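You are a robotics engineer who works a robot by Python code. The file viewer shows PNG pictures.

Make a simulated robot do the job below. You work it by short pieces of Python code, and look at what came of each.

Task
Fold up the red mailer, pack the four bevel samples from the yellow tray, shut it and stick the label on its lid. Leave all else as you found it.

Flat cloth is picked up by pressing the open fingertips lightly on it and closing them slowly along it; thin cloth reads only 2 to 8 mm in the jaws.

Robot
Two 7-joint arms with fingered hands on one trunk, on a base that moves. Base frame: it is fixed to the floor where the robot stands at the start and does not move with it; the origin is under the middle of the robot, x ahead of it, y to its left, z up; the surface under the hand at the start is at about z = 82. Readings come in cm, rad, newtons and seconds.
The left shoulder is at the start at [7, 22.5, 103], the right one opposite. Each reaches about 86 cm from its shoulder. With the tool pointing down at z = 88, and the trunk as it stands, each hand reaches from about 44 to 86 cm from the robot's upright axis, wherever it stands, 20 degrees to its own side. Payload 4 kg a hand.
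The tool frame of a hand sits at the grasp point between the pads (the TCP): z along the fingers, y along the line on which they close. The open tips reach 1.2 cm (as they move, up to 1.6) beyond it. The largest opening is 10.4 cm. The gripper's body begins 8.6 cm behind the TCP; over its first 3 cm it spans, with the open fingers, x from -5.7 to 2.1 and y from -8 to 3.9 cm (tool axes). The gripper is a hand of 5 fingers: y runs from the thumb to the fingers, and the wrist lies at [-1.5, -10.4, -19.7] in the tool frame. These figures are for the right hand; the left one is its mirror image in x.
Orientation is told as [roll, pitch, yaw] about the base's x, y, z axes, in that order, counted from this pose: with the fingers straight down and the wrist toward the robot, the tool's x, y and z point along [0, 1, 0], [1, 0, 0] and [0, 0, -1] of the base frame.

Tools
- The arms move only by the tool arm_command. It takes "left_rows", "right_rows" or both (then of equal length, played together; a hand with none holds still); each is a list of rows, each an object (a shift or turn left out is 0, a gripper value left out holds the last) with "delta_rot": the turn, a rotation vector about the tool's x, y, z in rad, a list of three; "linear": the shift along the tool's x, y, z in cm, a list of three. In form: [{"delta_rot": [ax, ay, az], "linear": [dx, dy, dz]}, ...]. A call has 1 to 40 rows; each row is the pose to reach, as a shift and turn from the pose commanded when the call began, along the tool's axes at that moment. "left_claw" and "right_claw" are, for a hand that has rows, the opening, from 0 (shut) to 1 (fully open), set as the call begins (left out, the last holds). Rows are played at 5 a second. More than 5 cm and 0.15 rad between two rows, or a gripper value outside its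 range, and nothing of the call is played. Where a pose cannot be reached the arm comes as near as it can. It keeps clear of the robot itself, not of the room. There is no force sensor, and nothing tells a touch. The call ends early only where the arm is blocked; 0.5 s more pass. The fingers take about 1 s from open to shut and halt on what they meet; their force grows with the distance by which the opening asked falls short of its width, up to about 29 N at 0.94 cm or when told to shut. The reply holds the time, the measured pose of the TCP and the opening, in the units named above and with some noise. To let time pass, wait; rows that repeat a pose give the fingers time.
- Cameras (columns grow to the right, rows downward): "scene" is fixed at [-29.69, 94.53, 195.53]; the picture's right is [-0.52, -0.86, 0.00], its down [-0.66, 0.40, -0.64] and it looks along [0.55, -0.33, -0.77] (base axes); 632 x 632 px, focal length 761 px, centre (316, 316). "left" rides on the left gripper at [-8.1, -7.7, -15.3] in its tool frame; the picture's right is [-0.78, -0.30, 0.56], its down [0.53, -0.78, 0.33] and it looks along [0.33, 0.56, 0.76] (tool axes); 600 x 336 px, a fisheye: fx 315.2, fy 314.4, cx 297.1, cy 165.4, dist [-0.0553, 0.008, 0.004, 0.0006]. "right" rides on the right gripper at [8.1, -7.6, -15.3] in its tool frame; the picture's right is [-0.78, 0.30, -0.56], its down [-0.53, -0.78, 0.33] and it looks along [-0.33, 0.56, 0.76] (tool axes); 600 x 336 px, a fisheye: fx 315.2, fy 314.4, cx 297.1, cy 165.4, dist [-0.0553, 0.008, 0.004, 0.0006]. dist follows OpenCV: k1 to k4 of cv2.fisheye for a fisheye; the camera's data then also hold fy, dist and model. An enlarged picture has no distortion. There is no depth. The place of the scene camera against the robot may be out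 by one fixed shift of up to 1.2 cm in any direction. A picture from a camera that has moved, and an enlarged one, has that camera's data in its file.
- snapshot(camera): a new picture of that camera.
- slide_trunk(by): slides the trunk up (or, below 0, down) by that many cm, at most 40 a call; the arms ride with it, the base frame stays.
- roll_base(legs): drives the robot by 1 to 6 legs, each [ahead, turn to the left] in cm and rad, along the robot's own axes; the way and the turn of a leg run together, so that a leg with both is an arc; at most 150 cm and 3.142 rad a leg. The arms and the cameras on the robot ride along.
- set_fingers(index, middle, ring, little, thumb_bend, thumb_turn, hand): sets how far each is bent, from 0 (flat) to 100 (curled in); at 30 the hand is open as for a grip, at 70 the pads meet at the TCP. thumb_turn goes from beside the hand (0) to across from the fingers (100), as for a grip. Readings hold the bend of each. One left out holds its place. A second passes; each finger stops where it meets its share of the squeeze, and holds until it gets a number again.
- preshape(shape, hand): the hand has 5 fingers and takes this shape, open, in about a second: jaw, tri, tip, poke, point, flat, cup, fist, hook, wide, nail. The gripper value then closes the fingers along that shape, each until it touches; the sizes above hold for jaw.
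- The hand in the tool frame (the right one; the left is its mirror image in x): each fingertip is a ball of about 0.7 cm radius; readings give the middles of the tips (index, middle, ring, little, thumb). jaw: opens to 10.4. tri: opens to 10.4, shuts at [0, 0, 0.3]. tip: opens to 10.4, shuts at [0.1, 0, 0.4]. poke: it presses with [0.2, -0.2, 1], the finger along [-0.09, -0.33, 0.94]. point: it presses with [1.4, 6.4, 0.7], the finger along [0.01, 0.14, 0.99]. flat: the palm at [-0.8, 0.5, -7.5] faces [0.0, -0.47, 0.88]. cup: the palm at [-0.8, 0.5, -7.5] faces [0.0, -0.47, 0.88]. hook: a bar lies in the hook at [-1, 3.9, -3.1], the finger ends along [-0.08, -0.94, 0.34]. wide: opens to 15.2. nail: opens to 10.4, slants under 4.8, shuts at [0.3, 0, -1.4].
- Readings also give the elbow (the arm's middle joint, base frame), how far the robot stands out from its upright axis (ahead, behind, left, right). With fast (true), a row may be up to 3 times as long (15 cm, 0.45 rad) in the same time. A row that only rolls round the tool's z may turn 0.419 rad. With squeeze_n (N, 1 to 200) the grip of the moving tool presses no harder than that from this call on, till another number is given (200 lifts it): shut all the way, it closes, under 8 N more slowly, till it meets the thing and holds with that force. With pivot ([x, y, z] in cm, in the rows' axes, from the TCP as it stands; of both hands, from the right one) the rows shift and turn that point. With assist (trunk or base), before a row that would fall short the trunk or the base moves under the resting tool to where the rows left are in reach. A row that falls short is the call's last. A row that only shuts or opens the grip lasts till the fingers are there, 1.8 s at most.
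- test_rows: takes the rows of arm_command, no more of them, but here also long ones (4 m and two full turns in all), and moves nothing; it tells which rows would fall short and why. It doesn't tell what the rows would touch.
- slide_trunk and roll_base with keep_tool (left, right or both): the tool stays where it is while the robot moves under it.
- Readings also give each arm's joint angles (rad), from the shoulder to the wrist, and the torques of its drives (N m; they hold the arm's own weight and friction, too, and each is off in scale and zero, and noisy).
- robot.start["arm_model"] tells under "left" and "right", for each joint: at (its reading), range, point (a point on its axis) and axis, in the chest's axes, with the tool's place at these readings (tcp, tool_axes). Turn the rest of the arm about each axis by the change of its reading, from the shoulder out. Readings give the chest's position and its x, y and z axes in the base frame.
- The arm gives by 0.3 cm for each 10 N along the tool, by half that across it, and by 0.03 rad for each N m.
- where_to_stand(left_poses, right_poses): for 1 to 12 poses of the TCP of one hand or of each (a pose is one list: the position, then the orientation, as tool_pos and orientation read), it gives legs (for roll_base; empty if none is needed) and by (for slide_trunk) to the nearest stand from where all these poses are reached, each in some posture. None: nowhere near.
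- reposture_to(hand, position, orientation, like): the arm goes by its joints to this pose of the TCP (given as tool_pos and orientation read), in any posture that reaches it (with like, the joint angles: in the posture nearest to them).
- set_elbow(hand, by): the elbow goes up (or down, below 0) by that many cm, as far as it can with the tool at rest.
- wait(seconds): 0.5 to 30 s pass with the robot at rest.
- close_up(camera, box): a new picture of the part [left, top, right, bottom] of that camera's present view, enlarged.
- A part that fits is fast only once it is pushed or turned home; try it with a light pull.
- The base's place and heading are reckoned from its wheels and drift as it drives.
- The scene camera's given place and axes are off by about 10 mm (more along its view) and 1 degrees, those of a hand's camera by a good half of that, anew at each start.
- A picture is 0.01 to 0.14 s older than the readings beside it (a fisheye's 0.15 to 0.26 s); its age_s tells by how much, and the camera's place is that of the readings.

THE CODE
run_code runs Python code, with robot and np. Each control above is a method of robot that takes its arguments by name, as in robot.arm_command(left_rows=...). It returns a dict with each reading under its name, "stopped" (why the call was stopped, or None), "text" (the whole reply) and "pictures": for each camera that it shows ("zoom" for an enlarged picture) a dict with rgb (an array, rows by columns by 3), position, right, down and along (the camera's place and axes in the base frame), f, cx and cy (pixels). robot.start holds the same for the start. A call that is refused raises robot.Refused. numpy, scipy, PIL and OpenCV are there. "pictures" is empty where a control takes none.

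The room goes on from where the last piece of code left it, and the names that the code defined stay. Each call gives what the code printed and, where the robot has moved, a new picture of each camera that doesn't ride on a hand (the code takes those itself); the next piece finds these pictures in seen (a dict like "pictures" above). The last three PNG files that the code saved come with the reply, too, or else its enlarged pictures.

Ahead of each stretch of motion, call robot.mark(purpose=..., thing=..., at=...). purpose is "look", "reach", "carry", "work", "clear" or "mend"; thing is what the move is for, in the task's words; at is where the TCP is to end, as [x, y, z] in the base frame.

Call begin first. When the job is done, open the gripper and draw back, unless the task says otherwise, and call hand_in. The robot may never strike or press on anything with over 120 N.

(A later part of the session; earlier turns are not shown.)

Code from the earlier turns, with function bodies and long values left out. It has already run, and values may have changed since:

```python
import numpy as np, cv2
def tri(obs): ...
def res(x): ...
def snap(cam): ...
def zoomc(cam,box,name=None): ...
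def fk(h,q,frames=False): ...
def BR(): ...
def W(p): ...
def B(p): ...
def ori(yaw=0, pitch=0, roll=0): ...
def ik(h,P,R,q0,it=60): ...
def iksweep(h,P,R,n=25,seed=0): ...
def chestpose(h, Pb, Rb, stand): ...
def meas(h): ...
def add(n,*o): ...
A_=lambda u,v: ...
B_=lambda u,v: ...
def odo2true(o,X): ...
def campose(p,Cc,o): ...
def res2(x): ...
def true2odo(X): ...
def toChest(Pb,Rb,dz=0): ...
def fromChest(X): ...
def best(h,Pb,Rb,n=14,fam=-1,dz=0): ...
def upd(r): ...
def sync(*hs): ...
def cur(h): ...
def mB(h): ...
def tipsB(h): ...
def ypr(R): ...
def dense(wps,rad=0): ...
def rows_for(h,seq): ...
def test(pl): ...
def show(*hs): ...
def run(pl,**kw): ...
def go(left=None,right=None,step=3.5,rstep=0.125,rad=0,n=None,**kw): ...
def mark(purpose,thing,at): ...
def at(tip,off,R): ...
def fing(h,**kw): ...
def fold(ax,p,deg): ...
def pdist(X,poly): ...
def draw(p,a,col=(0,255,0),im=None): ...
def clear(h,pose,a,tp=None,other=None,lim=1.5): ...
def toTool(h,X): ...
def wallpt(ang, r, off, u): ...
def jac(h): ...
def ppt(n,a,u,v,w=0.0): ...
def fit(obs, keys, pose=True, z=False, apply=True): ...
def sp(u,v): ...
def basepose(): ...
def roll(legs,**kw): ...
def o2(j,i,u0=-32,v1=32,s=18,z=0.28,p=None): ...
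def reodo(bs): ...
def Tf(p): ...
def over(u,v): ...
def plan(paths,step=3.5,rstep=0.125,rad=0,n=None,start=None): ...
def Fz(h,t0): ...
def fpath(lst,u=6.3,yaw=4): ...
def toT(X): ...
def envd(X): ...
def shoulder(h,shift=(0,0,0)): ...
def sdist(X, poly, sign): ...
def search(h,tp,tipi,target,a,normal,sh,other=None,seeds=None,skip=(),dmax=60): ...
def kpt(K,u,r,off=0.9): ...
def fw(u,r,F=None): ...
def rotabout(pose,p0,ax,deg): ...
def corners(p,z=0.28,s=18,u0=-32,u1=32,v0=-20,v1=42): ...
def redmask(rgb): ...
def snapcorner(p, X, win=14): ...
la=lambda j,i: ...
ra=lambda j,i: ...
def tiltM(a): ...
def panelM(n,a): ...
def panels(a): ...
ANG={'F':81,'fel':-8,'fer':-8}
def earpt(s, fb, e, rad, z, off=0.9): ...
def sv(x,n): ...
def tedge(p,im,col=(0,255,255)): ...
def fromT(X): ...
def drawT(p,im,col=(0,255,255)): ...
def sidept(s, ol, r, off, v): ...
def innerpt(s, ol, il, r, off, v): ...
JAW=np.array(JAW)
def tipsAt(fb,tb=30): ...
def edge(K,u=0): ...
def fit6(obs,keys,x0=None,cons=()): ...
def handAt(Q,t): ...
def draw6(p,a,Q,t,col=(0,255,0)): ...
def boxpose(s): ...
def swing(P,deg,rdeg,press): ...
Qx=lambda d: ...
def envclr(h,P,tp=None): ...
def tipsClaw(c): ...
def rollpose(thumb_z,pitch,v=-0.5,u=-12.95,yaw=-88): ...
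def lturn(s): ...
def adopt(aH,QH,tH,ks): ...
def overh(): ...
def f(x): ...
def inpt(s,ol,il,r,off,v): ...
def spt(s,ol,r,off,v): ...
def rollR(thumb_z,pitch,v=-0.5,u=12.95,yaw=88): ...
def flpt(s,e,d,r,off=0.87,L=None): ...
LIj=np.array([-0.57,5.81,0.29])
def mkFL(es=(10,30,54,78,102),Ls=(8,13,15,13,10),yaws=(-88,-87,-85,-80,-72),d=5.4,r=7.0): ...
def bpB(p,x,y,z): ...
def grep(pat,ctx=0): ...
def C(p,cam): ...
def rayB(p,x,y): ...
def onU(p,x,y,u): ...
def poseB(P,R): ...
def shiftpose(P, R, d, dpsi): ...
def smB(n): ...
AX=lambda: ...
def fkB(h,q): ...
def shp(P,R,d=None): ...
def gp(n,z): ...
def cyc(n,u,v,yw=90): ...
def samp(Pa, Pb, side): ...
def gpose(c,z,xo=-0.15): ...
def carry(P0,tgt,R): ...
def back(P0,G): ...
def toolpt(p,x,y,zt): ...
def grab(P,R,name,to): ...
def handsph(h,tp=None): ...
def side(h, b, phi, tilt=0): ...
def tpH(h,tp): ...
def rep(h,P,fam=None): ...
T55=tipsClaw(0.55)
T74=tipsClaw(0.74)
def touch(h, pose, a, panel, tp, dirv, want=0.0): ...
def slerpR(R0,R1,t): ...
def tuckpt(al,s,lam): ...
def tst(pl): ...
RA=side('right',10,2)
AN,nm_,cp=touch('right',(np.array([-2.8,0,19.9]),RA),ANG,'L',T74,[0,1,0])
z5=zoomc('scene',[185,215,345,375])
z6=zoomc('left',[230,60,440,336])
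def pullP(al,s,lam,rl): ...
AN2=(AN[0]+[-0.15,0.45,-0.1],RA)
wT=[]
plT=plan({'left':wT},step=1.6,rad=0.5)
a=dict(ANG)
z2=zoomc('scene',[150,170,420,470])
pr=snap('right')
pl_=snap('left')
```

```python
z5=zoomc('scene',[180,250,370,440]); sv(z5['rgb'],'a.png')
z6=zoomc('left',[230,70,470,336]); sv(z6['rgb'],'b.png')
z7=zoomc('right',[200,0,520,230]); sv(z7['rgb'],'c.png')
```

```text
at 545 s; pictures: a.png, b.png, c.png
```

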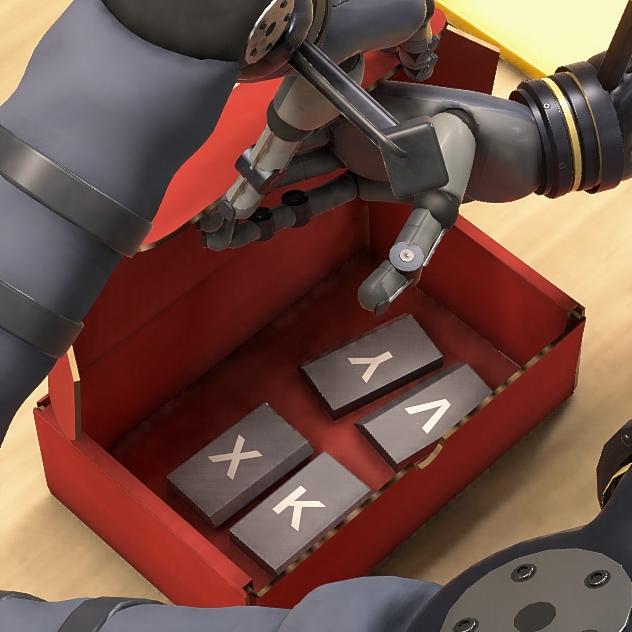

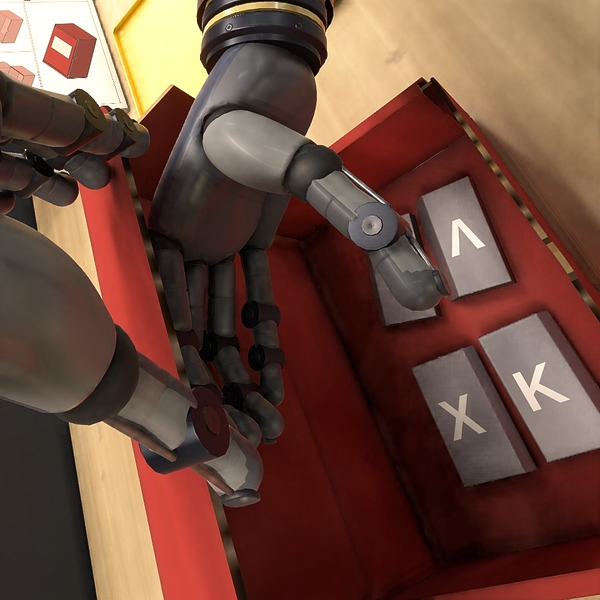

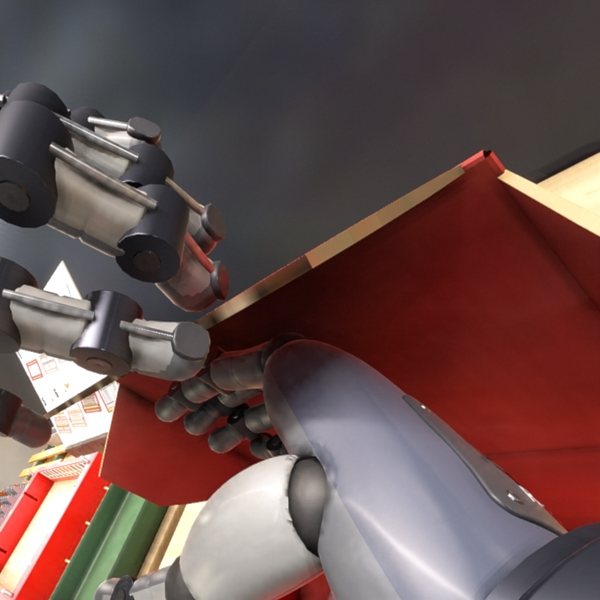

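```python
obs=[(z5,'ol',-19.75,-7.8,-0.14,246,592),(z5,'F',11.85,-15.2,-0.14,586,318),(z5,'F',-11.85,-15.2,-0.14,259,598),(z5,'F',11.85,-7.65,-0.14,573,393),
(z5,'ol',-19.75,7.8,-0.14,34,408),(z5,'ol',-12.03,7.8,-0.14,49,490),(z5,'or',19.75,-7.8,-0.14,582,307),
(z5,'fl',-17.6,27.25,0,77,381),(z5,'fl',-17.6,21.85,0,77,439),(z5,'fr',17.6,27.25,0,499,50),
(z7,'fr',11.05,29.6,0,502,174),(z7,'L',11.1,30.2,0,492,156),(z7,'T',10.55,35.4,0,306,261),(z6,'fr',17.6,27.25,0,172,85)]
ANG['T']=50;ANG['L']=18
fit(obs,['L','T','fl','fr'])
show()
print(clear('left',mB('left'),ANG,other=(mB('right'),None),lim=1.5));print(clear('right',mB('right'),ANG,lim=1.5))
sv(draw(z5,ANG),'a.png');sv(draw(z6,ANG),'b.png');sv(draw(z7,ANG),'c.png')
print(ppt('T',ANG,0,30.2).round(2),ppt('T',ANG,0,37.15).round(2))
```

```text
shift [-0.651  2.36   0.   ] turn -1.69 {'L': 13.9, 'T': 55.2, 'fl': 63.1, 'fr': 50.7} res [0.26 0.15 0.25 0.34 0.12 0.14 0.13 0.48 0.28 0.29 0.15 0.14 1.05 0.02]
left TCP [ 0.8  -0.91 25.62] ypr [-85.    0.4  14.1] err [ 0.23 -0.44  0.45] [ 0.1 -0.4  0.2] open 9.87 bend [30.0, 30.0, 30.0, 30.0, 10.0, 99.0]
   q [1.08, 0.476, -0.956, 2.175, 1.197, -1.442, -0.131] tau [11.79, 0.31, 4.78, 1.65, 0.21, 0.26, -0.01] elbow [-36. -10.  29.]
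   tips [[6.59, -1.15, 25.16], [6.51, 0.86, 25.63], [6.57, 2.24, 26.29], [6.1, 3.23, 28.55], [-5.01, -1.54, 25.49]]
right TCP [-2.31 -1.75 20.03] ypr [92.6 80.9 88.3] err [ 0.02 -0.15  0.23] [-0.3  0.  -0. ] open 7.84 bend [40.0, 39.0, 41.0, 41.0, 40.0, 99.0]
   q [0.318, 0.777, -0.942, 2.059, -0.784, 0.101, 3.03] tau [8.86, 4.61, 6.53, 5.25, 0.17, -0.25, -0.11] elbow [ 45. -25.  20.]
   tips [[-3.66, 2.66, 20.76], [-3.62, 3.01, 19.11], [-3.26, 2.85, 17.45], [-1.91, 3.27, 16.03], [-1.58, -6.44, 19.89]]
[('T', 'indexT', -0.3), ('other palm', 'indexT', 2.3)]
[('L', 'index', 1.0), ('T', 'index', 1.2)]
[ 0.    5.61 22.45] [ 0.   -0.7  25.37]
at 545 s; pictures: a.png, b.png, c.png
```

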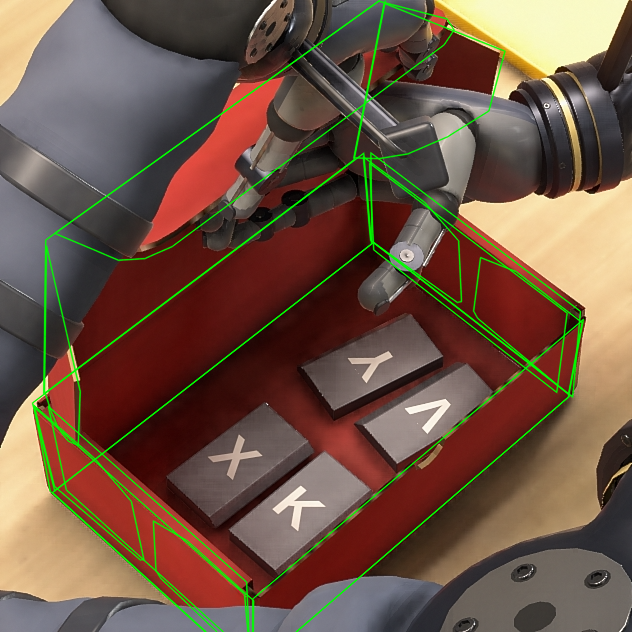

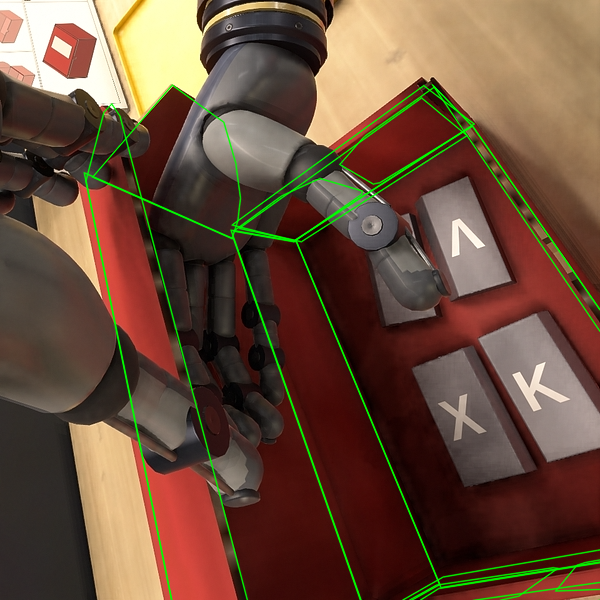

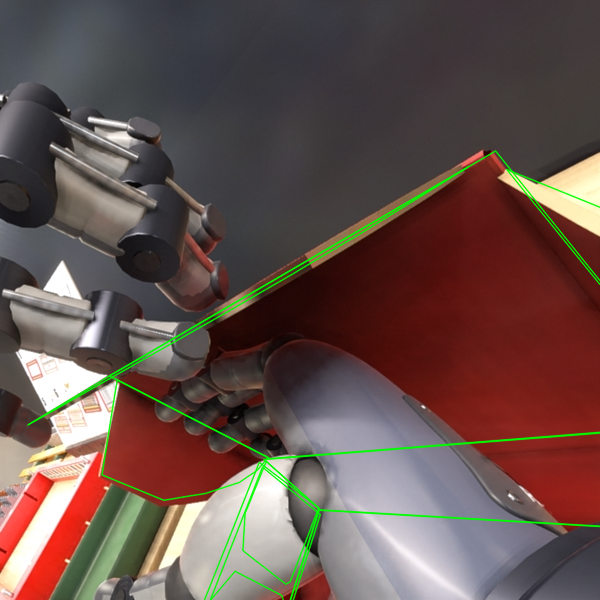

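```python
LMj=np.array([1.12,5.88,0.36])
def midP(al,s,lam,yw=-87,rl=14):
    a=dict(ANG);a['L']=lam+4;a['T']=al-lam
    P=at(ppt('T',a,6.3,30.2+s,-0.87),LMj,ori(yw,0,rl));return (P[0]-[0.2,-0.3,0.4],P[1]),a
stp=[(74,5.6,10),(84,5.4,10),(95,5.1,9.5),(103,5.0,9),(108,5.0,8.5)]
wT2=[midP(*x)[0] for x in stp]
Rn=cur('right')
wR2=[(Rn[0]+[0,0,-1.2],side('right',11,4)),(Rn[0]+[0.2,-0.6,-2.8],side('right',12,8)),(np.array([-1,-4.0,15.8]),side('right',14,14)),(np.array([1.5,-5.5,15.5]),side('right',15,20)),(np.array([4.5,-6.3,15.5]),side('right',16,26))]
print(cur('left')[0])
for x,Pl,Pr in zip(stp,wT2,wR2):
    a=midP(*x)[1];Pa=(Pl[0]+[0.2,-0.3,0.4],Pl[1])
    print(Pl[0].round(1),clear('left',Pa,a,tp=JAW,other=(Pr,T74),lim=1.0),'|',Pr[0].round(1),clear('right',Pr,a,tp=T74,lim=1.5))
plT2={'left':wT2,'right':wR2}
print(tst(plT2))
```

```text
[ 0.568 -0.466 25.172]
[ 0.3 -0.7 24.5] [('T', 'indexT', -0.7), ('other palm', 'indexT', 3.0)] | [-2.3 -1.6 18.6] [('L', 'index', 1.1)]
[ 0.3 -0.9 23.6] [('T', 'indexT', -0.5), ('other palm', 'indexT', 3.5)] | [-2.1 -2.2 17. ] []
[ 0.3 -0.6 22.6] [('T', 'indexT', -0.2), ('other palm', 'indexT', 3.1)] | [-1.  -4.  15.8] [('or', 'palm', 1.1), ('ir', 'palm', 1.3)]
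[ 0.3 -0.4 21.9] [('T', 'middleT', 0.0), ('other index', 'indexT', 2.2)] | [ 1.5 -5.5 15.5] []
[ 0.3 -0.2 21.5] [('T', 'middleT', 0.0), ('other index', 'indexT', 1.3)] | [ 4.5 -6.3 15.5] [('T', 'index', 0.8)]
every row is in reach
at 545 s; pictures: scene
```

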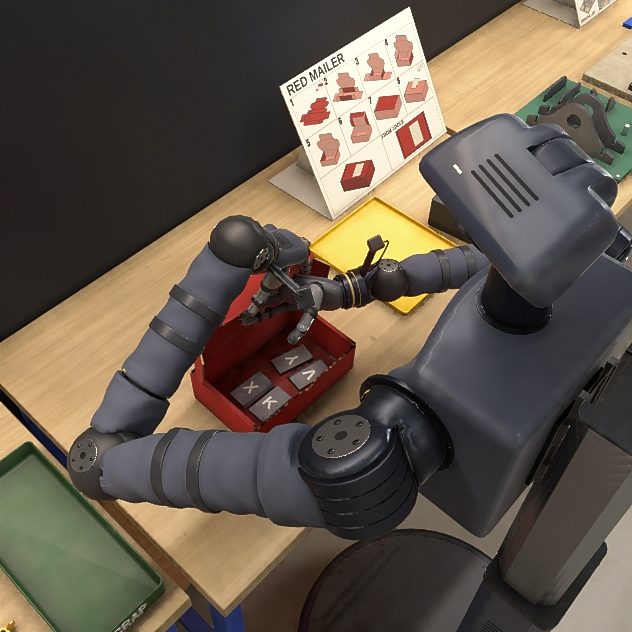

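```python
stp=[(73,5.95,10,-87,13),(83,5.9,10,-87,11),(94,5.6,9.5,-87,10),(103,5.3,9,-87,11),(108,5.1,8.5,-87,13)]
wT2=[midP(*x)[0] for x in stp]
wR2=[(Rn[0]+[0,0,-1.2],side('right',11,4)),(Rn[0]+[0.2,-1.0,-2.7],side('right',12,8)),(np.array([-1,-5.0,16.0]),side('right',14,13)),(np.array([1.5,-7.2,15.6]),side('right',15,19)),(np.array([4.5,-8.6,15.5]),side('right',16,25))]
for x,Pl,Pr in zip(stp,wT2,wR2):
    a=midP(*x)[1];Pa=(Pl[0]+[0.2,-0.3,0.4],Pl[1])
    print(Pl[0].round(1),clear('left',Pa,a,tp=JAW,other=(Pr,T74),lim=1.0),'|',Pr[0].round(1),clear('right',Pr,a,tp=T74,lim=1.5))
plT2={'left':wT2,'right':wR2}
t_=tst(plT2);print(t_)
if t_.startswith('every'):
    r=run(plT2);show()
    a=midP(*stp[-1])[1]
    z5=zoomc('scene',[170,230,380,450]); sv(draw(z5,a),'a.png')
    pr=snap('right');sv(draw(pr,a),'b.png');pl_=snap('left');sv(draw(pl_,a),'c.png')
```

```text
[ 0.3 -1.  24.7] [('T', 'indexT', -0.3), ('other palm', 'indexT', 3.3)] | [-2.3 -1.6 18.6] [('L', 'index', 1.1)]
[ 0.3 -1.3 23.8] [('T', 'indexT', -0.1), ('other palm', 'middleT', 3.6)] | [-2.1 -2.6 17.1] []
[ 0.3 -1.1 22.7] [('T', 'indexT', -0.0), ('other palm', 'indexT', 3.0)] | [-1. -5. 16.] [('or', 'palm', 1.4)]
[ 0.3 -0.7 21.9] [('T', 'middleT', 0.0), ('other index', 'indexT', 2.3)] | [ 1.5 -7.2 15.6] []
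[ 0.3 -0.3 21.5] [('T', 'middleT', 0.0), ('other index', 'indexT', 2.5)] | [ 4.5 -8.6 15.5] []
every row is in reach
left TCP [ 0.62 -0.78 22.02] ypr [-87.2   0.5  13.1] err [ 0.33 -0.46  0.56] [ 0.1 -0.5 -0.3] open 9.57 bend [32.0, 29.0, 30.0, 30.0, 34.0, 97.0]
   q [0.995, 0.51, -0.99, 2.154, 1.169, -1.365, -0.227] tau [12.49, 1.15, 4.76, 1.47, -0.28, -0.21, 0.14] elbow [-37. -11.  28.]
   tips [[6.43, -1.04, 21.63], [6.52, 0.55, 21.91], [6.5, 2.15, 22.65], [6.06, 3.2, 24.9], [-5.3, -0.99, 21.78]]
right TCP [ 4.5  -9.08 15.77] ypr [90.1 74.4 65. ] err [ 0.   -0.48  0.27] [ 0.   0.2 -0.3] open 7.81 bend [40.0, 40.0, 41.0, 41.0, 40.0, 99.0]
   q [-0.19, 0.738, -0.497, 2.014, -0.585, 0.602, 2.269] tau [4.79, 5.9, 3.37, 4.8, 0.47, 0.56, 0.0] elbow [ 45. -37.  18.]
   tips [[2.84, -5.41, 18.14], [2.79, -4.73, 16.61], [3.24, -3.9, 15.19], [4.57, -2.87, 14.09], [5.55, -13.27, 13.81]]
at 547 s; pictures: scene, a.png, b.png, c.png
```

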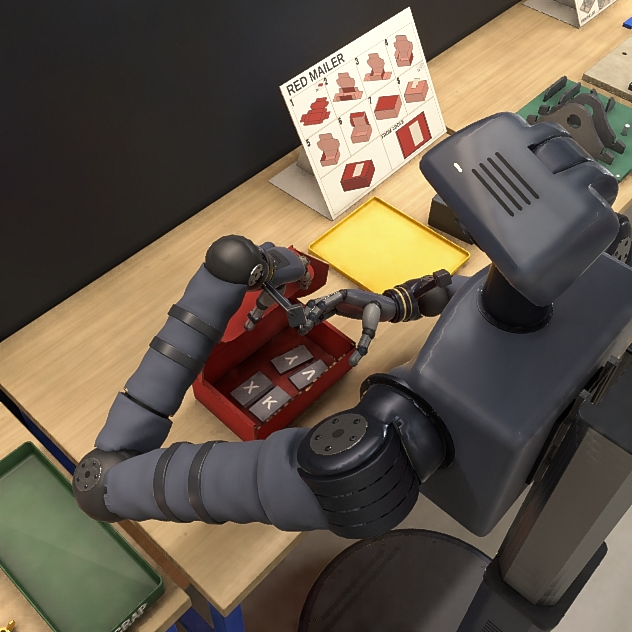

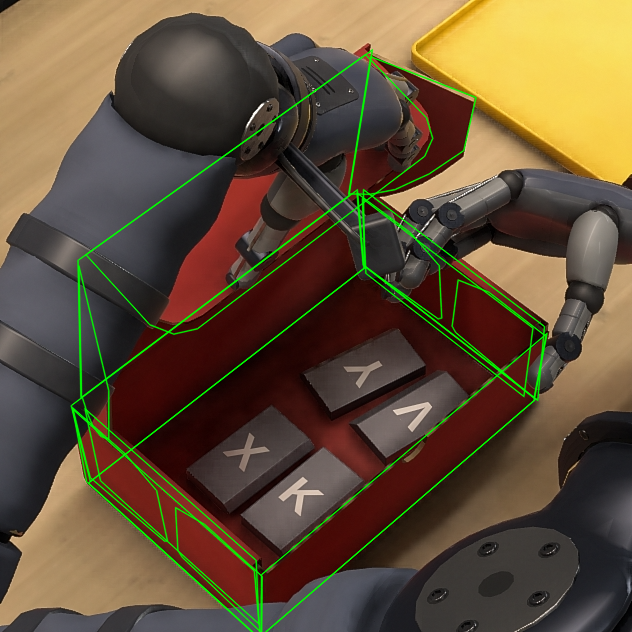

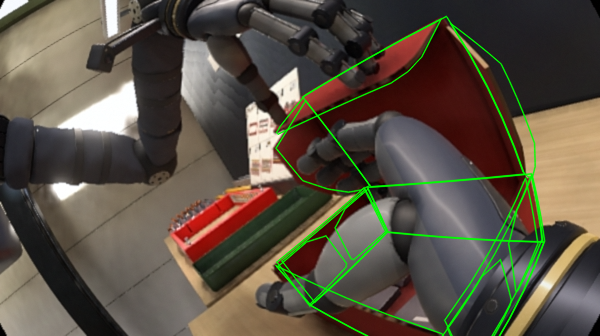

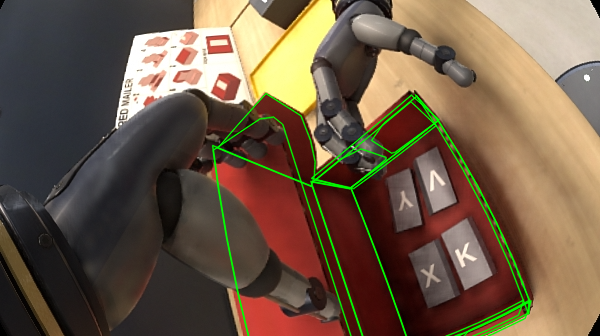

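```python
ANG.update(L=11,T=49,fr=59,fl=62)
def grip(h,lam,r=14.0,ui=8.85,lead=28,b=17,dn=0):
    s=1 if h=='right' else -1;a=dict(ANG);a['L']=lam+90-ANG['K']
    return at(ppt('L',a,ui*s,15.25+r,-0.87-dn),tpH(h,T55)[0],side(h,b,lam+lead))
def off(P,du,dv=0,dz=0): return (P[0]+[du,dv,dz],P[1])
GR,GL=grip('right',7),grip('left',7)
print(GR[0],(GR[0]+T55@GR[1].T).round(1))
wR3=[(np.array([16.5,-8.3,16.5]),side('right',17,32)),off(GR,9.3,-6,-1),off(GR,8.8,1.8),off(GR,5.5,1.8)]
Ln=cur('left')
wL3=[off(Ln,-0.5,-0.8,6.3),(np.array([-14,0.5,28.5]),ori(-92,25,10)),(np.array([-22.5,3.5,24]),slerpR(ori(-95,55,20),GL[1],0.35)),off(GL,-9.3,1.8,0.3),off(GL,-5.5,1.8)]
pl3=plan({'right':wR3,'left':wL3},step=3.8,rstep=0.14,rad=2.5)
for a_,b_ in zip(pl3['left'],pl3['right']):
    print(a_[0].round(1),clear('left',a_,ANG,tp=T55,other=(b_,T55),lim=1.5),envclr('left',a_,T55)[1],'|',b_[0].round(1),clear('right',b_,ANG,tp=T55,lim=1.5))
print(tst(pl3))
```

```text
[10.253  5.045 19.396] [[ 8.8  7.3 21.7]
 [ 8.8  8.3 20.4]
 [ 9.1  9.4 19.1]
 [10.5 10.7 18.1]
 [11.   2.2 17.4]]
[ 0.2 -0.5 22.7] [('T', 'ringT', -0.8)] 21.5 | [ 5.1 -8.6 15.6] []
[-0.  -0.8 25.5] [('T', 'middleT', -0.6)] 24.3 | [ 6.4 -8.6 15.7] []
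[-2.5 -0.9 27.9] [('T', 'middleT', 0.7)] 26.6 | [ 8.1 -8.5 15.8] []
[-6.2 -0.4 28.1] [('T', 'thumbT', 0.5)] 26.4 | [ 9.9 -8.5 15.9] []
[-9.9  0.  28.3] [] 26.2 | [11.6 -8.4 16.1] []
[-13.4   0.5  28.3] [] 24.2 | [13.3 -8.4 16.2] []
[-15.6   1.1  27.7] [] 20.2 | [15.1 -8.2 16.4] []
[-17.3   1.7  26.8] [] 17.4 | [16.5 -7.4 16.7] []
[-19.    2.2  25.9] [] 15.2 | [17.5 -6.  17.1] []
[-20.6   2.8  25. ] [] 13.6 | [18.1 -4.4 17.5] []
[-22.1   3.4  24.1] [] 12.5 | [18.8 -2.8 17.9] []
[-22.    4.   23.3] [] 12.3 | [19.2 -1.2 18.3] []
[-21.6   4.5  22.7] [] 12.4 | [19.4  0.5 18.6] []
[-21.1   5.1  22. ] [] 12.3 | [19.3  2.2 18.8] []
[-20.7   5.6  21.3] [] 11.0 | [19.2  3.9 19. ] []
[-20.2   6.1  20.6] [] 9.9 | [18.9  5.6 19.2] []
[-19.6   6.6  20. ] [] 8.8 | [17.7  6.8 19.4] []
[-17.1   6.8  19.5] [] 8.3 | [16.4  6.8 19.4] []
[-15.8   6.8  19.4] [] 8.2 | [15.8  6.8 19.4] []
every row is in reach
at 549 s; pictures: scene
```

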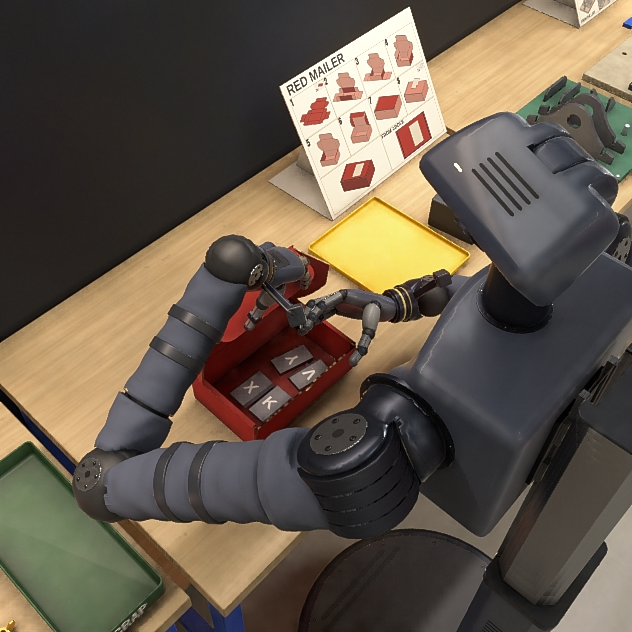

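```python
wL3[0]=off(Ln,-0.3,-0.8,8.0);wL3[1]=(np.array([-14,0.5,29.5]),ori(-92,25,10))
pl3=plan({'right':wR3,'left':wL3},step=3.8,rstep=0.14,rad=2.0)
pl3['left']+=[off(pl3['left'][-1],0.3)];pl3['right']+=[off(pl3['right'][-1],-0.3)]
t_=tst(pl3);print(t_)
if t_.startswith('every'):
    mark('reach','lid of the red mailer and its two side flaps',GR[0])
    r=run(pl3,left_claw=0.55,right_claw=0.55);show()
    z5=zoomc('scene',[150,220,400,470]); sv(z5['rgb'],'a.png')
    pr=snap('right');sv(draw(pr,ANG),'b.png');pl_=snap('left');sv(draw(pl_,ANG),'c.png')
```

```text
every row is in reach
left TCP [-15.46   6.22  19.39] ypr [-90.6  73.4 -55.1] err [-0.   -0.62 -0.01] [-0.1 -0.2 -0.3] open 5.62 bend [48.0, 48.0, 48.0, 48.0, 48.0, 100.0]
   q [0.279, 0.599, -0.281, 1.447, 2.424, -1.166, -0.651] tau [10.95, 5.4, 5.02, 5.99, 1.23, -0.03, 0.04] elbow [-40. -27.  17.]
   tips [[-14.06, 8.44, 21.66], [-14.01, 9.6, 20.44], [-14.37, 10.57, 19.11], [-15.52, 11.91, 18.21], [-16.31, 3.28, 17.35]]
right TCP [15.51  6.94 19.7 ] ypr [90.4 73.3 54.9] err [0.06 0.09 0.3 ] [0.1 0.1 0.2] open 5.64 bend [48.0, 48.0, 48.0, 48.0, 48.0, 100.0]
   q [0.258, 0.747, -0.414, 1.518, -0.506, 1.018, 2.351] tau [10.43, 8.48, 6.01, 5.1, 0.87, 0.21, -0.14] elbow [ 45. -26.  19.]
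   tips [[14.09, 9.21, 22.11], [14.08, 10.28, 20.76], [14.43, 11.37, 19.47], [15.43, 12.58, 18.6], [16.31, 4.07, 17.64]]
at 556 s; pictures: scene, a.png, b.png, c.png
```

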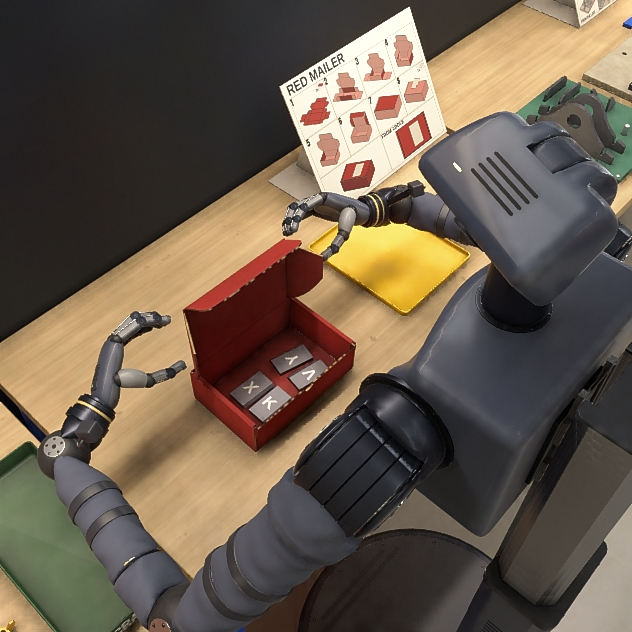

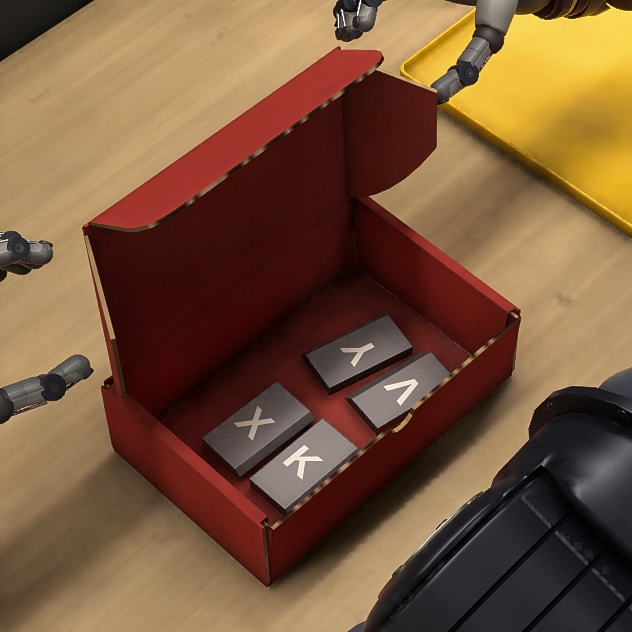

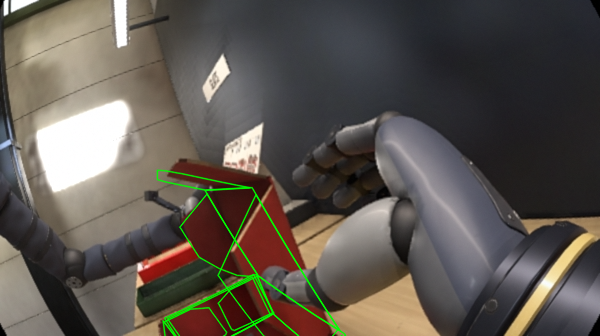

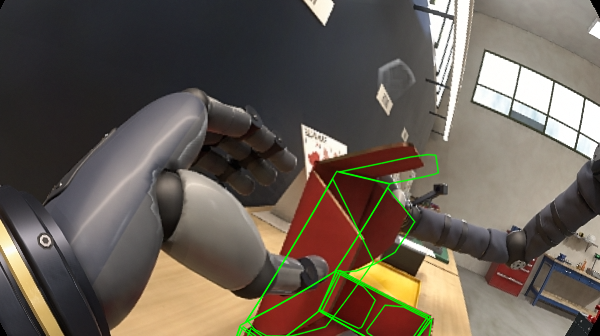

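```python
sync()
z6=zoomc('left',[240,130,460,336]); sv(z6['rgb'],'a.png')
z7=zoomc('right',[140,130,360,336]); sv(z7['rgb'],'b.png')
z8=zoomc('scene',[175,230,365,460]); sv(z8['rgb'],'c.png')
```

```text
at 556 s; pictures: a.png, b.png, c.png
```

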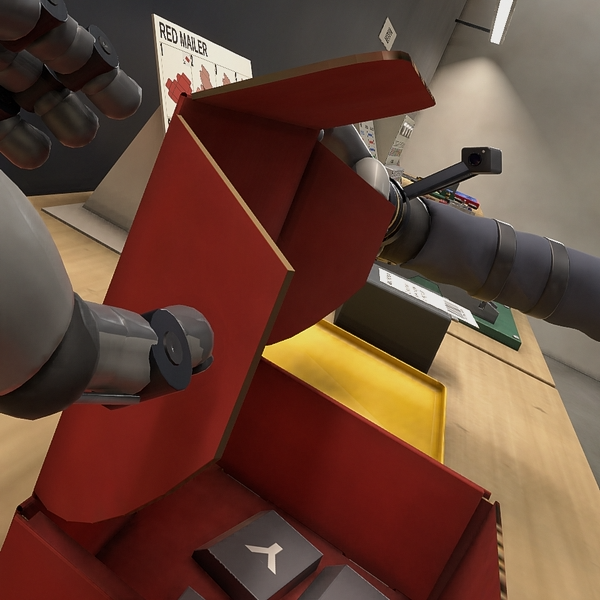

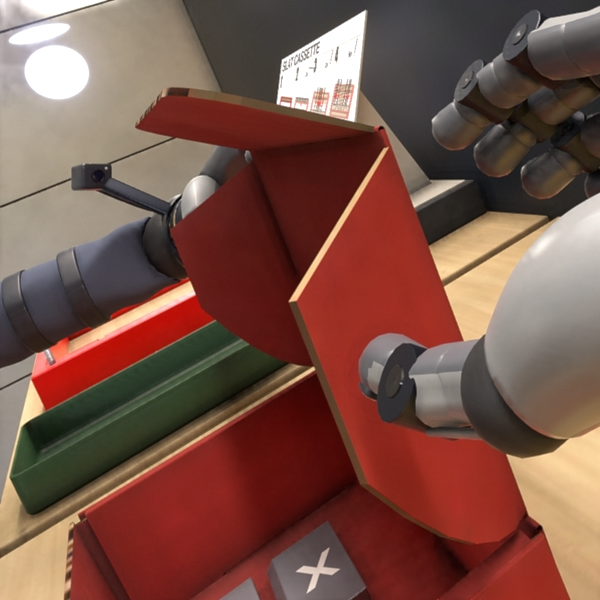

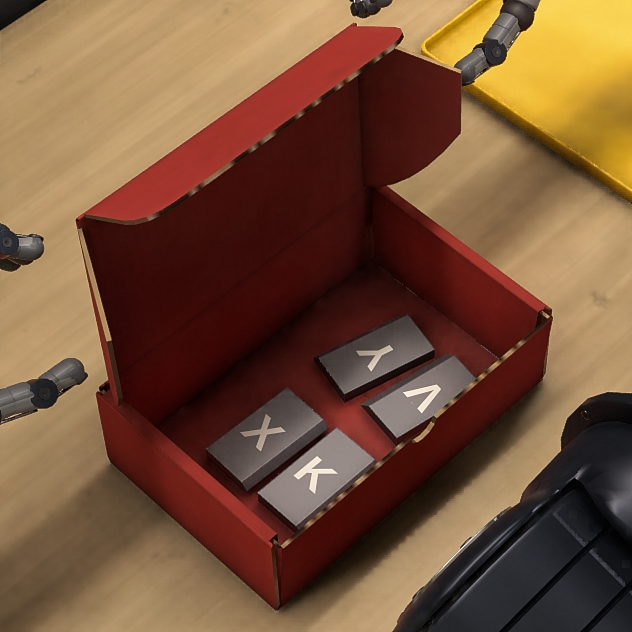

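```python
oS=[(z8,'ol',-12.03,-7.8,-0.14,277,609),(z8,'ol',-19.75,-7.8,-0.14,273,541),(z8,'F',11.85,-15.2,-0.14,552,318),(z8,'F',-11.85,-15.2,-0.14,284,546),(z8,'F',11.85,-7.65,-0.14,543,378),
(z8,'ol',-19.75,7.8,-0.14,96,393),(z8,'ol',-12.03,7.8,-0.14,110,462),(z8,'or',19.75,-7.8,-0.14,549,308),
(z8,'fl',-11.05,29.6,0,81,230),(z8,'fl',-17.6,27.25,0,110,343),(z8,'fl',-17.6,21.85,0,120,402),(z8,'fr',17.6,27.25,0,461,71),(z8,'fr',17.6,21.85,0,461,132),(z8,'L',-11.1,30.2,0,79,219),(z8,'L',11.1,30.2,0,354,26)]
oL=[(z6,'fl',-11.05,29.6,0,180,115),(z6,'fl',-17.6,27.25,0,292,270),(z6,'fl',-17.6,21.85,0,217,458),(z6,'L',-11.1,30.2,0,184,96),(z6,'ol',-19.75,7.8,-0.14,16,512),(z6,'T',-10.55,35.4,0,325,66),(z6,'or',19.75,-7.8,0,490,494)]
oR=[(z7,'fr',11.05,29.6,0,386,149),(z7,'fr',17.6,27.25,0,293,301),(z7,'fr',17.6,21.85,0,364,484),(z7,'L',11.1,30.2,0,382,130),(z7,'or',19.75,7.8,-0.14,543,531),(z7,'T',10.55,35.4,0,230,99),(z7,'ol',-19.75,-7.8,0,78,514)]
fit(oS,['L','fl','fr','F'],apply=False)
fit(oL+oR,['L','fl','fr','T'],apply=False)
fit(oS+oL+oR,['L','fl','fr','T','F'])
show()
sv(draw(z6,ANG),'a.png');sv(draw(z7,ANG),'b.png');sv(draw(z8,ANG),'c.png')
```

```text
shift [0.233 0.075 0.   ] turn 0.48 {'L': 3.8, 'fl': 61.9, 'fr': 56.1, 'F': 85.9} res [0.11 0.19 0.16 0.13 0.21 0.14 0.11 0.14 0.07 0.03 0.15 0.06 0.14 0.26 0.23]
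shift [-0.104 -0.458  0.   ] turn 0.67 {'L': 2.5, 'fl': 63.2, 'fr': 58.7, 'T': 58.7} res [0.2  0.05 0.04 0.13 0.08 0.73 0.28 0.32 0.04 0.06 0.22 0.07 0.06 0.27]
shift [ 0.141 -0.229  0.   ] turn 0.41 {'L': 3.1, 'fl': 62.7, 'fr': 57.8, 'T': 58.5, 'F': 88.1} res [0.37 0.44 0.08 0.21 0.36 0.22 0.19 0.29 0.11 0.12 0.14 0.28 0.19 0.35 0.22 0.23 0.13 0.27 0.15 0.23 0.67 0.06 0.43 0.16 0.3  0.33 0.33 0.02 0.55]
left TCP [-15.55   6.56  19.39] ypr [-91.   73.4 -55.1] err [0. 0. 0.] [0. 0. 0.] open 5.62 bend [48.0, 48.0, 48.0, 48.0, 48.0, 100.0]
   q [0.279, 0.599, -0.281, 1.447, 2.424, -1.166, -0.651] tau [10.95, 5.4, 5.02, 5.99, 1.23, -0.03, 0.04] elbow [-40. -27.  17.]
   tips [[-14.14, 8.77, 21.66], [-14.08, 9.93, 20.44], [-14.44, 10.9, 19.11], [-15.58, 12.25, 18.21], [-16.42, 3.63, 17.35]]
right TCP [15.42  7.05 19.7 ] ypr [90.  73.3 54.9] err [0. 0. 0.] [0. 0. 0.] open 5.64 bend [48.0, 48.0, 48.0, 48.0, 48.0, 100.0]
   q [0.258, 0.747, -0.414, 1.518, -0.506, 1.018, 2.351] tau [10.43, 8.48, 6.01, 5.1, 0.87, 0.21, -0.14] elbow [ 45. -26.  19.]
   tips [[14.01, 9.34, 22.11], [14.01, 10.41, 20.76], [14.37, 11.5, 19.47], [15.38, 12.7, 18.6], [16.2, 4.18, 17.64]]
at 556 s; pictures: a.png, b.png, c.png
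```

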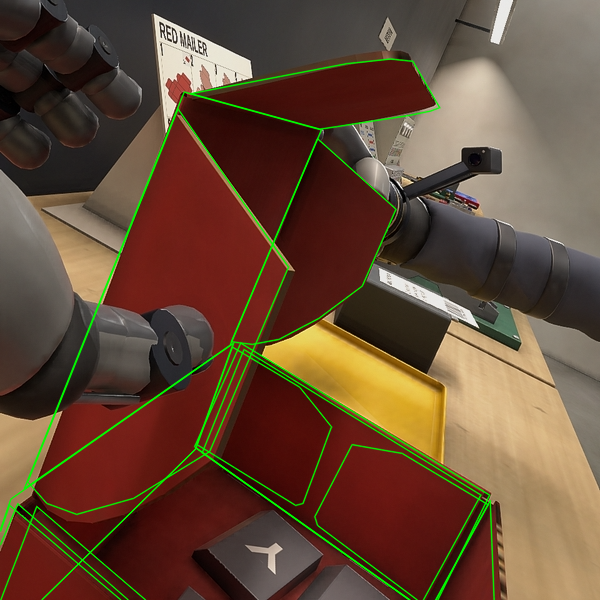

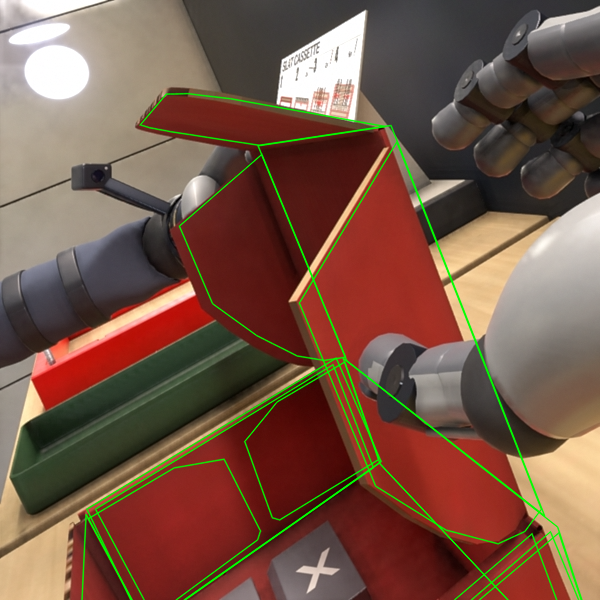

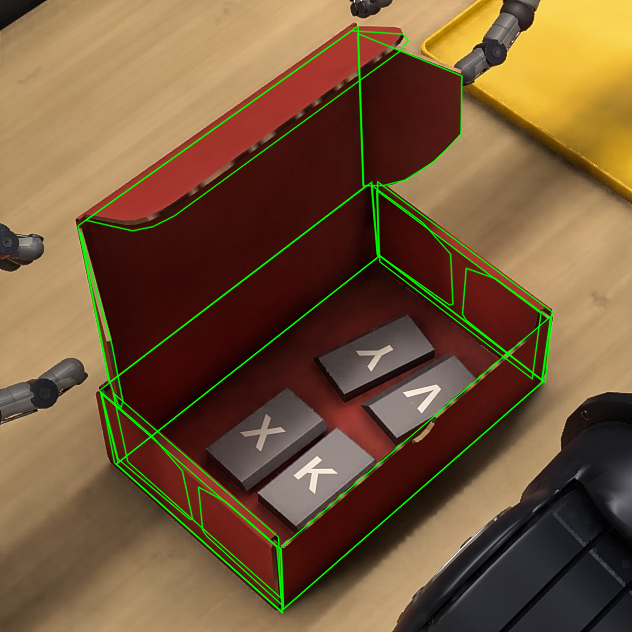

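```python
ANG['F']=86.5
def seqH(h):
    s=1 if h=='right' else -1
    w=[off(grip(h,-1,dn=0.8),4.2*s),off(grip(h,-1,dn=0.6),2.0*s),off(grip(h,-1,dn=0.3),0.7*s),grip(h,0,r=14.1)]
    for lam,r_ in[(6,14.0),(12,13.9),(18,13.8),(24,13.6)]: w.append(grip(h,lam,r=r_))
    return w
pl4={h:seqH(h) for h in('left','right')}
for i,(lam,e) in enumerate([(-1,60),(-1,76),(-1,92),(0,100),(6,100),(12,100),(18,100),(24,100)]):
    a=dict(ANG);a.update(L=lam+4,fl=e,fr=e)
    print(pl4['right'][i][0].round(1),clear('right',pl4['right'][i],a,tp=T55,lim=1.0))
print(tst(pl4))
```

```text
[14.5  7.5 19.7] [('fr', 'thumbT', 0.8)]
[12.3  7.3 19.7] [('L', 'indexT', 0.6), ('T', 'indexT', 0.9), ('fr', 'thumbT', 0.0)]
[11.   7.  19.7] [('L', 'indexT', 0.3), ('T', 'indexT', 0.7), ('fr', 'thumbT', -0.0)]
[10.3  6.5 19.8] [('L', 'indexT', 0.0), ('T', 'indexT', 0.4), ('fr', 'thumbT', -0.1)]
[10.3  5.2 19.4] [('L', 'indexT', 0.0), ('T', 'indexT', 0.4), ('fr', 'thumbT', -0.1)]
[10.3  4.1 19. ] [('L', 'indexT', 0.0), ('T', 'indexT', 0.5), ('fr', 'thumbT', -0.1)]
[10.3  2.9 18.4] [('L', 'indexT', 0.0), ('T', 'indexT', 0.6), ('fr', 'thumbT', -0.1)]
[10.3  1.9 17.6] [('L', 'indexT', 0.0), ('T', 'indexT', 0.8), ('fr', 'thumbT', -0.1)]
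every row is in reach
at 556 s; pictures: scene
```

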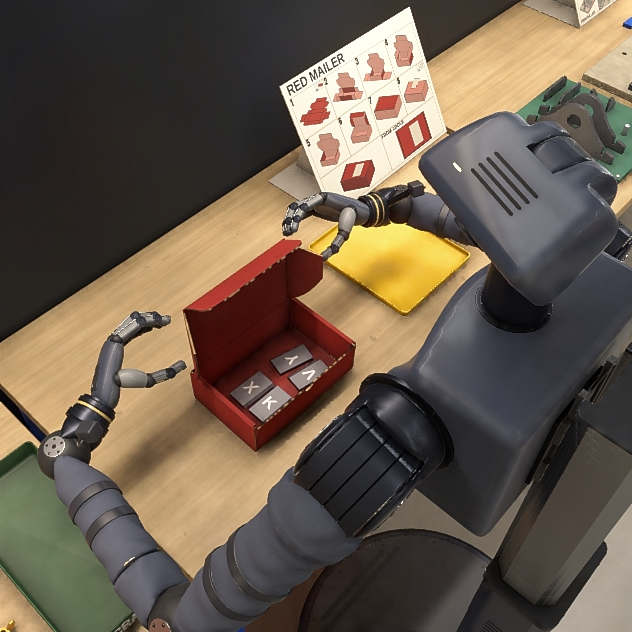

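```python
def seqH(h):
    s=1 if h=='right' else -1
    w=[off(grip(h,-1,r=13.7,dn=0.8),4.2*s),off(grip(h,-1,r=13.7,dn=0.7),2.2*s),off(grip(h,-1,r=13.7,dn=0.35),0.8*s),grip(h,0,r=13.7)]
    for lam,r_ in[(5,13.65),(10,13.6),(15,13.5),(20,13.4),(24,13.3)]: w.append(grip(h,lam,r=r_))
    return w
pl4={h:seqH(h) for h in('left','right')}
mark('work','lid of the red mailer (shut it, side flaps in)',pl4['right'][-1][0])
r=run(pl4);show()
a=dict(ANG);a.update(L=28,fl=100,fr=100,T=56)
z8=zoomc('scene',[175,230,385,460]); sv(draw(z8,a),'a.png')
pr=snap('right');sv(draw(pr,a),'b.png');pl_=snap('left');sv(draw(pl_,a),'c.png')
```

```text
left TCP [-10.13   2.28  17.57] ypr [-89.7  72.8 -37.8] err [0.13 0.22 0.24] [0.2 0.1 0.2] open 5.77 bend [48.0, 48.0, 48.0, 48.0, 48.0, 99.0]
   q [0.147, 0.487, -0.246, 1.58, 2.358, -1.159, -0.962] tau [9.05, 3.37, 3.63, 5.96, 0.91, 0.0, -0.08] elbow [-37. -30.  14.]
   tips [[-8.73, 3.73, 20.39], [-8.69, 5.2, 19.57], [-9.08, 6.52, 18.6], [-10.25, 8.06, 18.14], [-10.94, -0.08, 14.77]]
right TCP [10.53  1.99 17.22] ypr [89.6 73.  38.3] err [ 0.27 -0.06 -0.11] [-0.3  0.  -0.4] open 5.8 bend [46.0, 48.0, 48.0, 48.0, 48.0, 100.0]
   q [0.115, 0.637, -0.365, 1.632, -0.579, 1.026, 2.032] tau [8.36, 6.07, 3.59, 4.47, 0.57, 0.64, -0.1] elbow [ 42. -29.  16.]
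   tips [[9.14, 3.72, 20.38], [9.13, 4.91, 19.19], [9.49, 6.32, 18.27], [10.51, 7.72, 17.78], [11.34, -0.26, 14.4]]
at 558 s; pictures: scene, a.png, b.png, c.png
```

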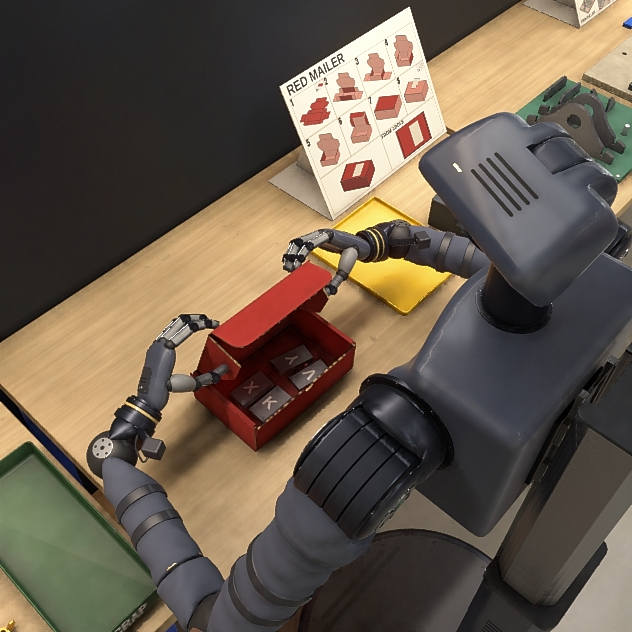

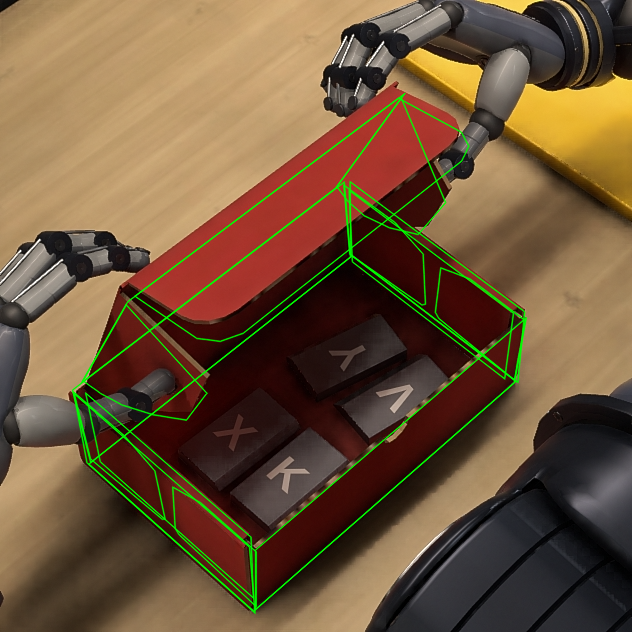

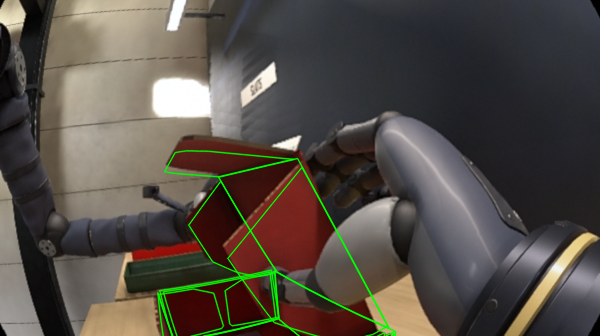

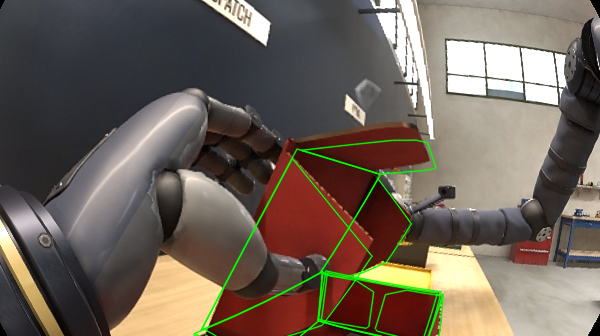

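```python
pl5={h:[off(grip(h,lam,r=13.3),-0.3 if h=='right' else -0.05) for lam in(28,33,38,43,47,50)] for h in('left','right')}
a=dict(ANG);a.update(L=53,fl=98,fr=98,T=54)
print(clear('right',pl5['right'][-1],a,tp=T55,lim=1.5),envclr('right',pl5['right'][-1],T55),envclr('left',pl5['left'][-1],T55))
t_=tst(pl5);print(t_)
if t_.startswith('every'):
    r=run(pl5);show()
    z8=zoomc('scene',[175,250,395,460]); sv(draw(z8,a),'a.png')
    pr=snap('right');sv(draw(pr,a),'b.png');pl_=snap('left');sv(draw(pl_,a),'c.png')
```

```text
[('L', 'indexT', -0.2), ('T', 'indexT', 0.9), ('fr', 'thumbT', -0.5), ('or', 'thumbT', 1.4)] ('wrist', 3.1) ('wrist', 3.4)
every row is in reach
left TCP [-10.22  -1.33  13.92] ypr [-89.5  73.  -11.8] err [0.08 0.21 0.25] [0.2 0.  0.5] open 5.74 bend [48.0, 48.0, 48.0, 48.0, 48.0, 100.0]
   q [0.082, 0.41, -0.18, 1.511, 2.344, -1.403, -1.459] tau [8.81, 3.59, 2.94, 6.35, 1.22, -0.03, 0.05] elbow [-35. -32.  13.]
   tips [[-8.83, -1.26, 17.09], [-8.79, 0.43, 17.0], [-9.18, 2.04, 16.7], [-10.36, 3.61, 16.97], [-11.04, -2.12, 10.39]]
right TCP [10.   -1.71 13.52] ypr [89.8 72.9 12. ] err [ 0.05 -0.17 -0.15] [-0.  -0.1 -0.2] open 5.66 bend [49.0, 48.0, 48.0, 48.0, 48.0, 100.0]
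   q [0.045, 0.543, -0.305, 1.567, -0.639, 1.267, 1.553] tau [6.96, 4.66, 2.75, 5.01, 0.3, 0.51, -0.05] elbow [ 39. -31.  14.]
   tips [[8.61, -1.55, 16.87], [8.58, 0.03, 16.57], [8.94, 1.7, 16.37], [9.96, 3.18, 16.55], [10.83, -2.49, 10.0]]
at 560 s; pictures: scene, a.png, b.png, c.png
```

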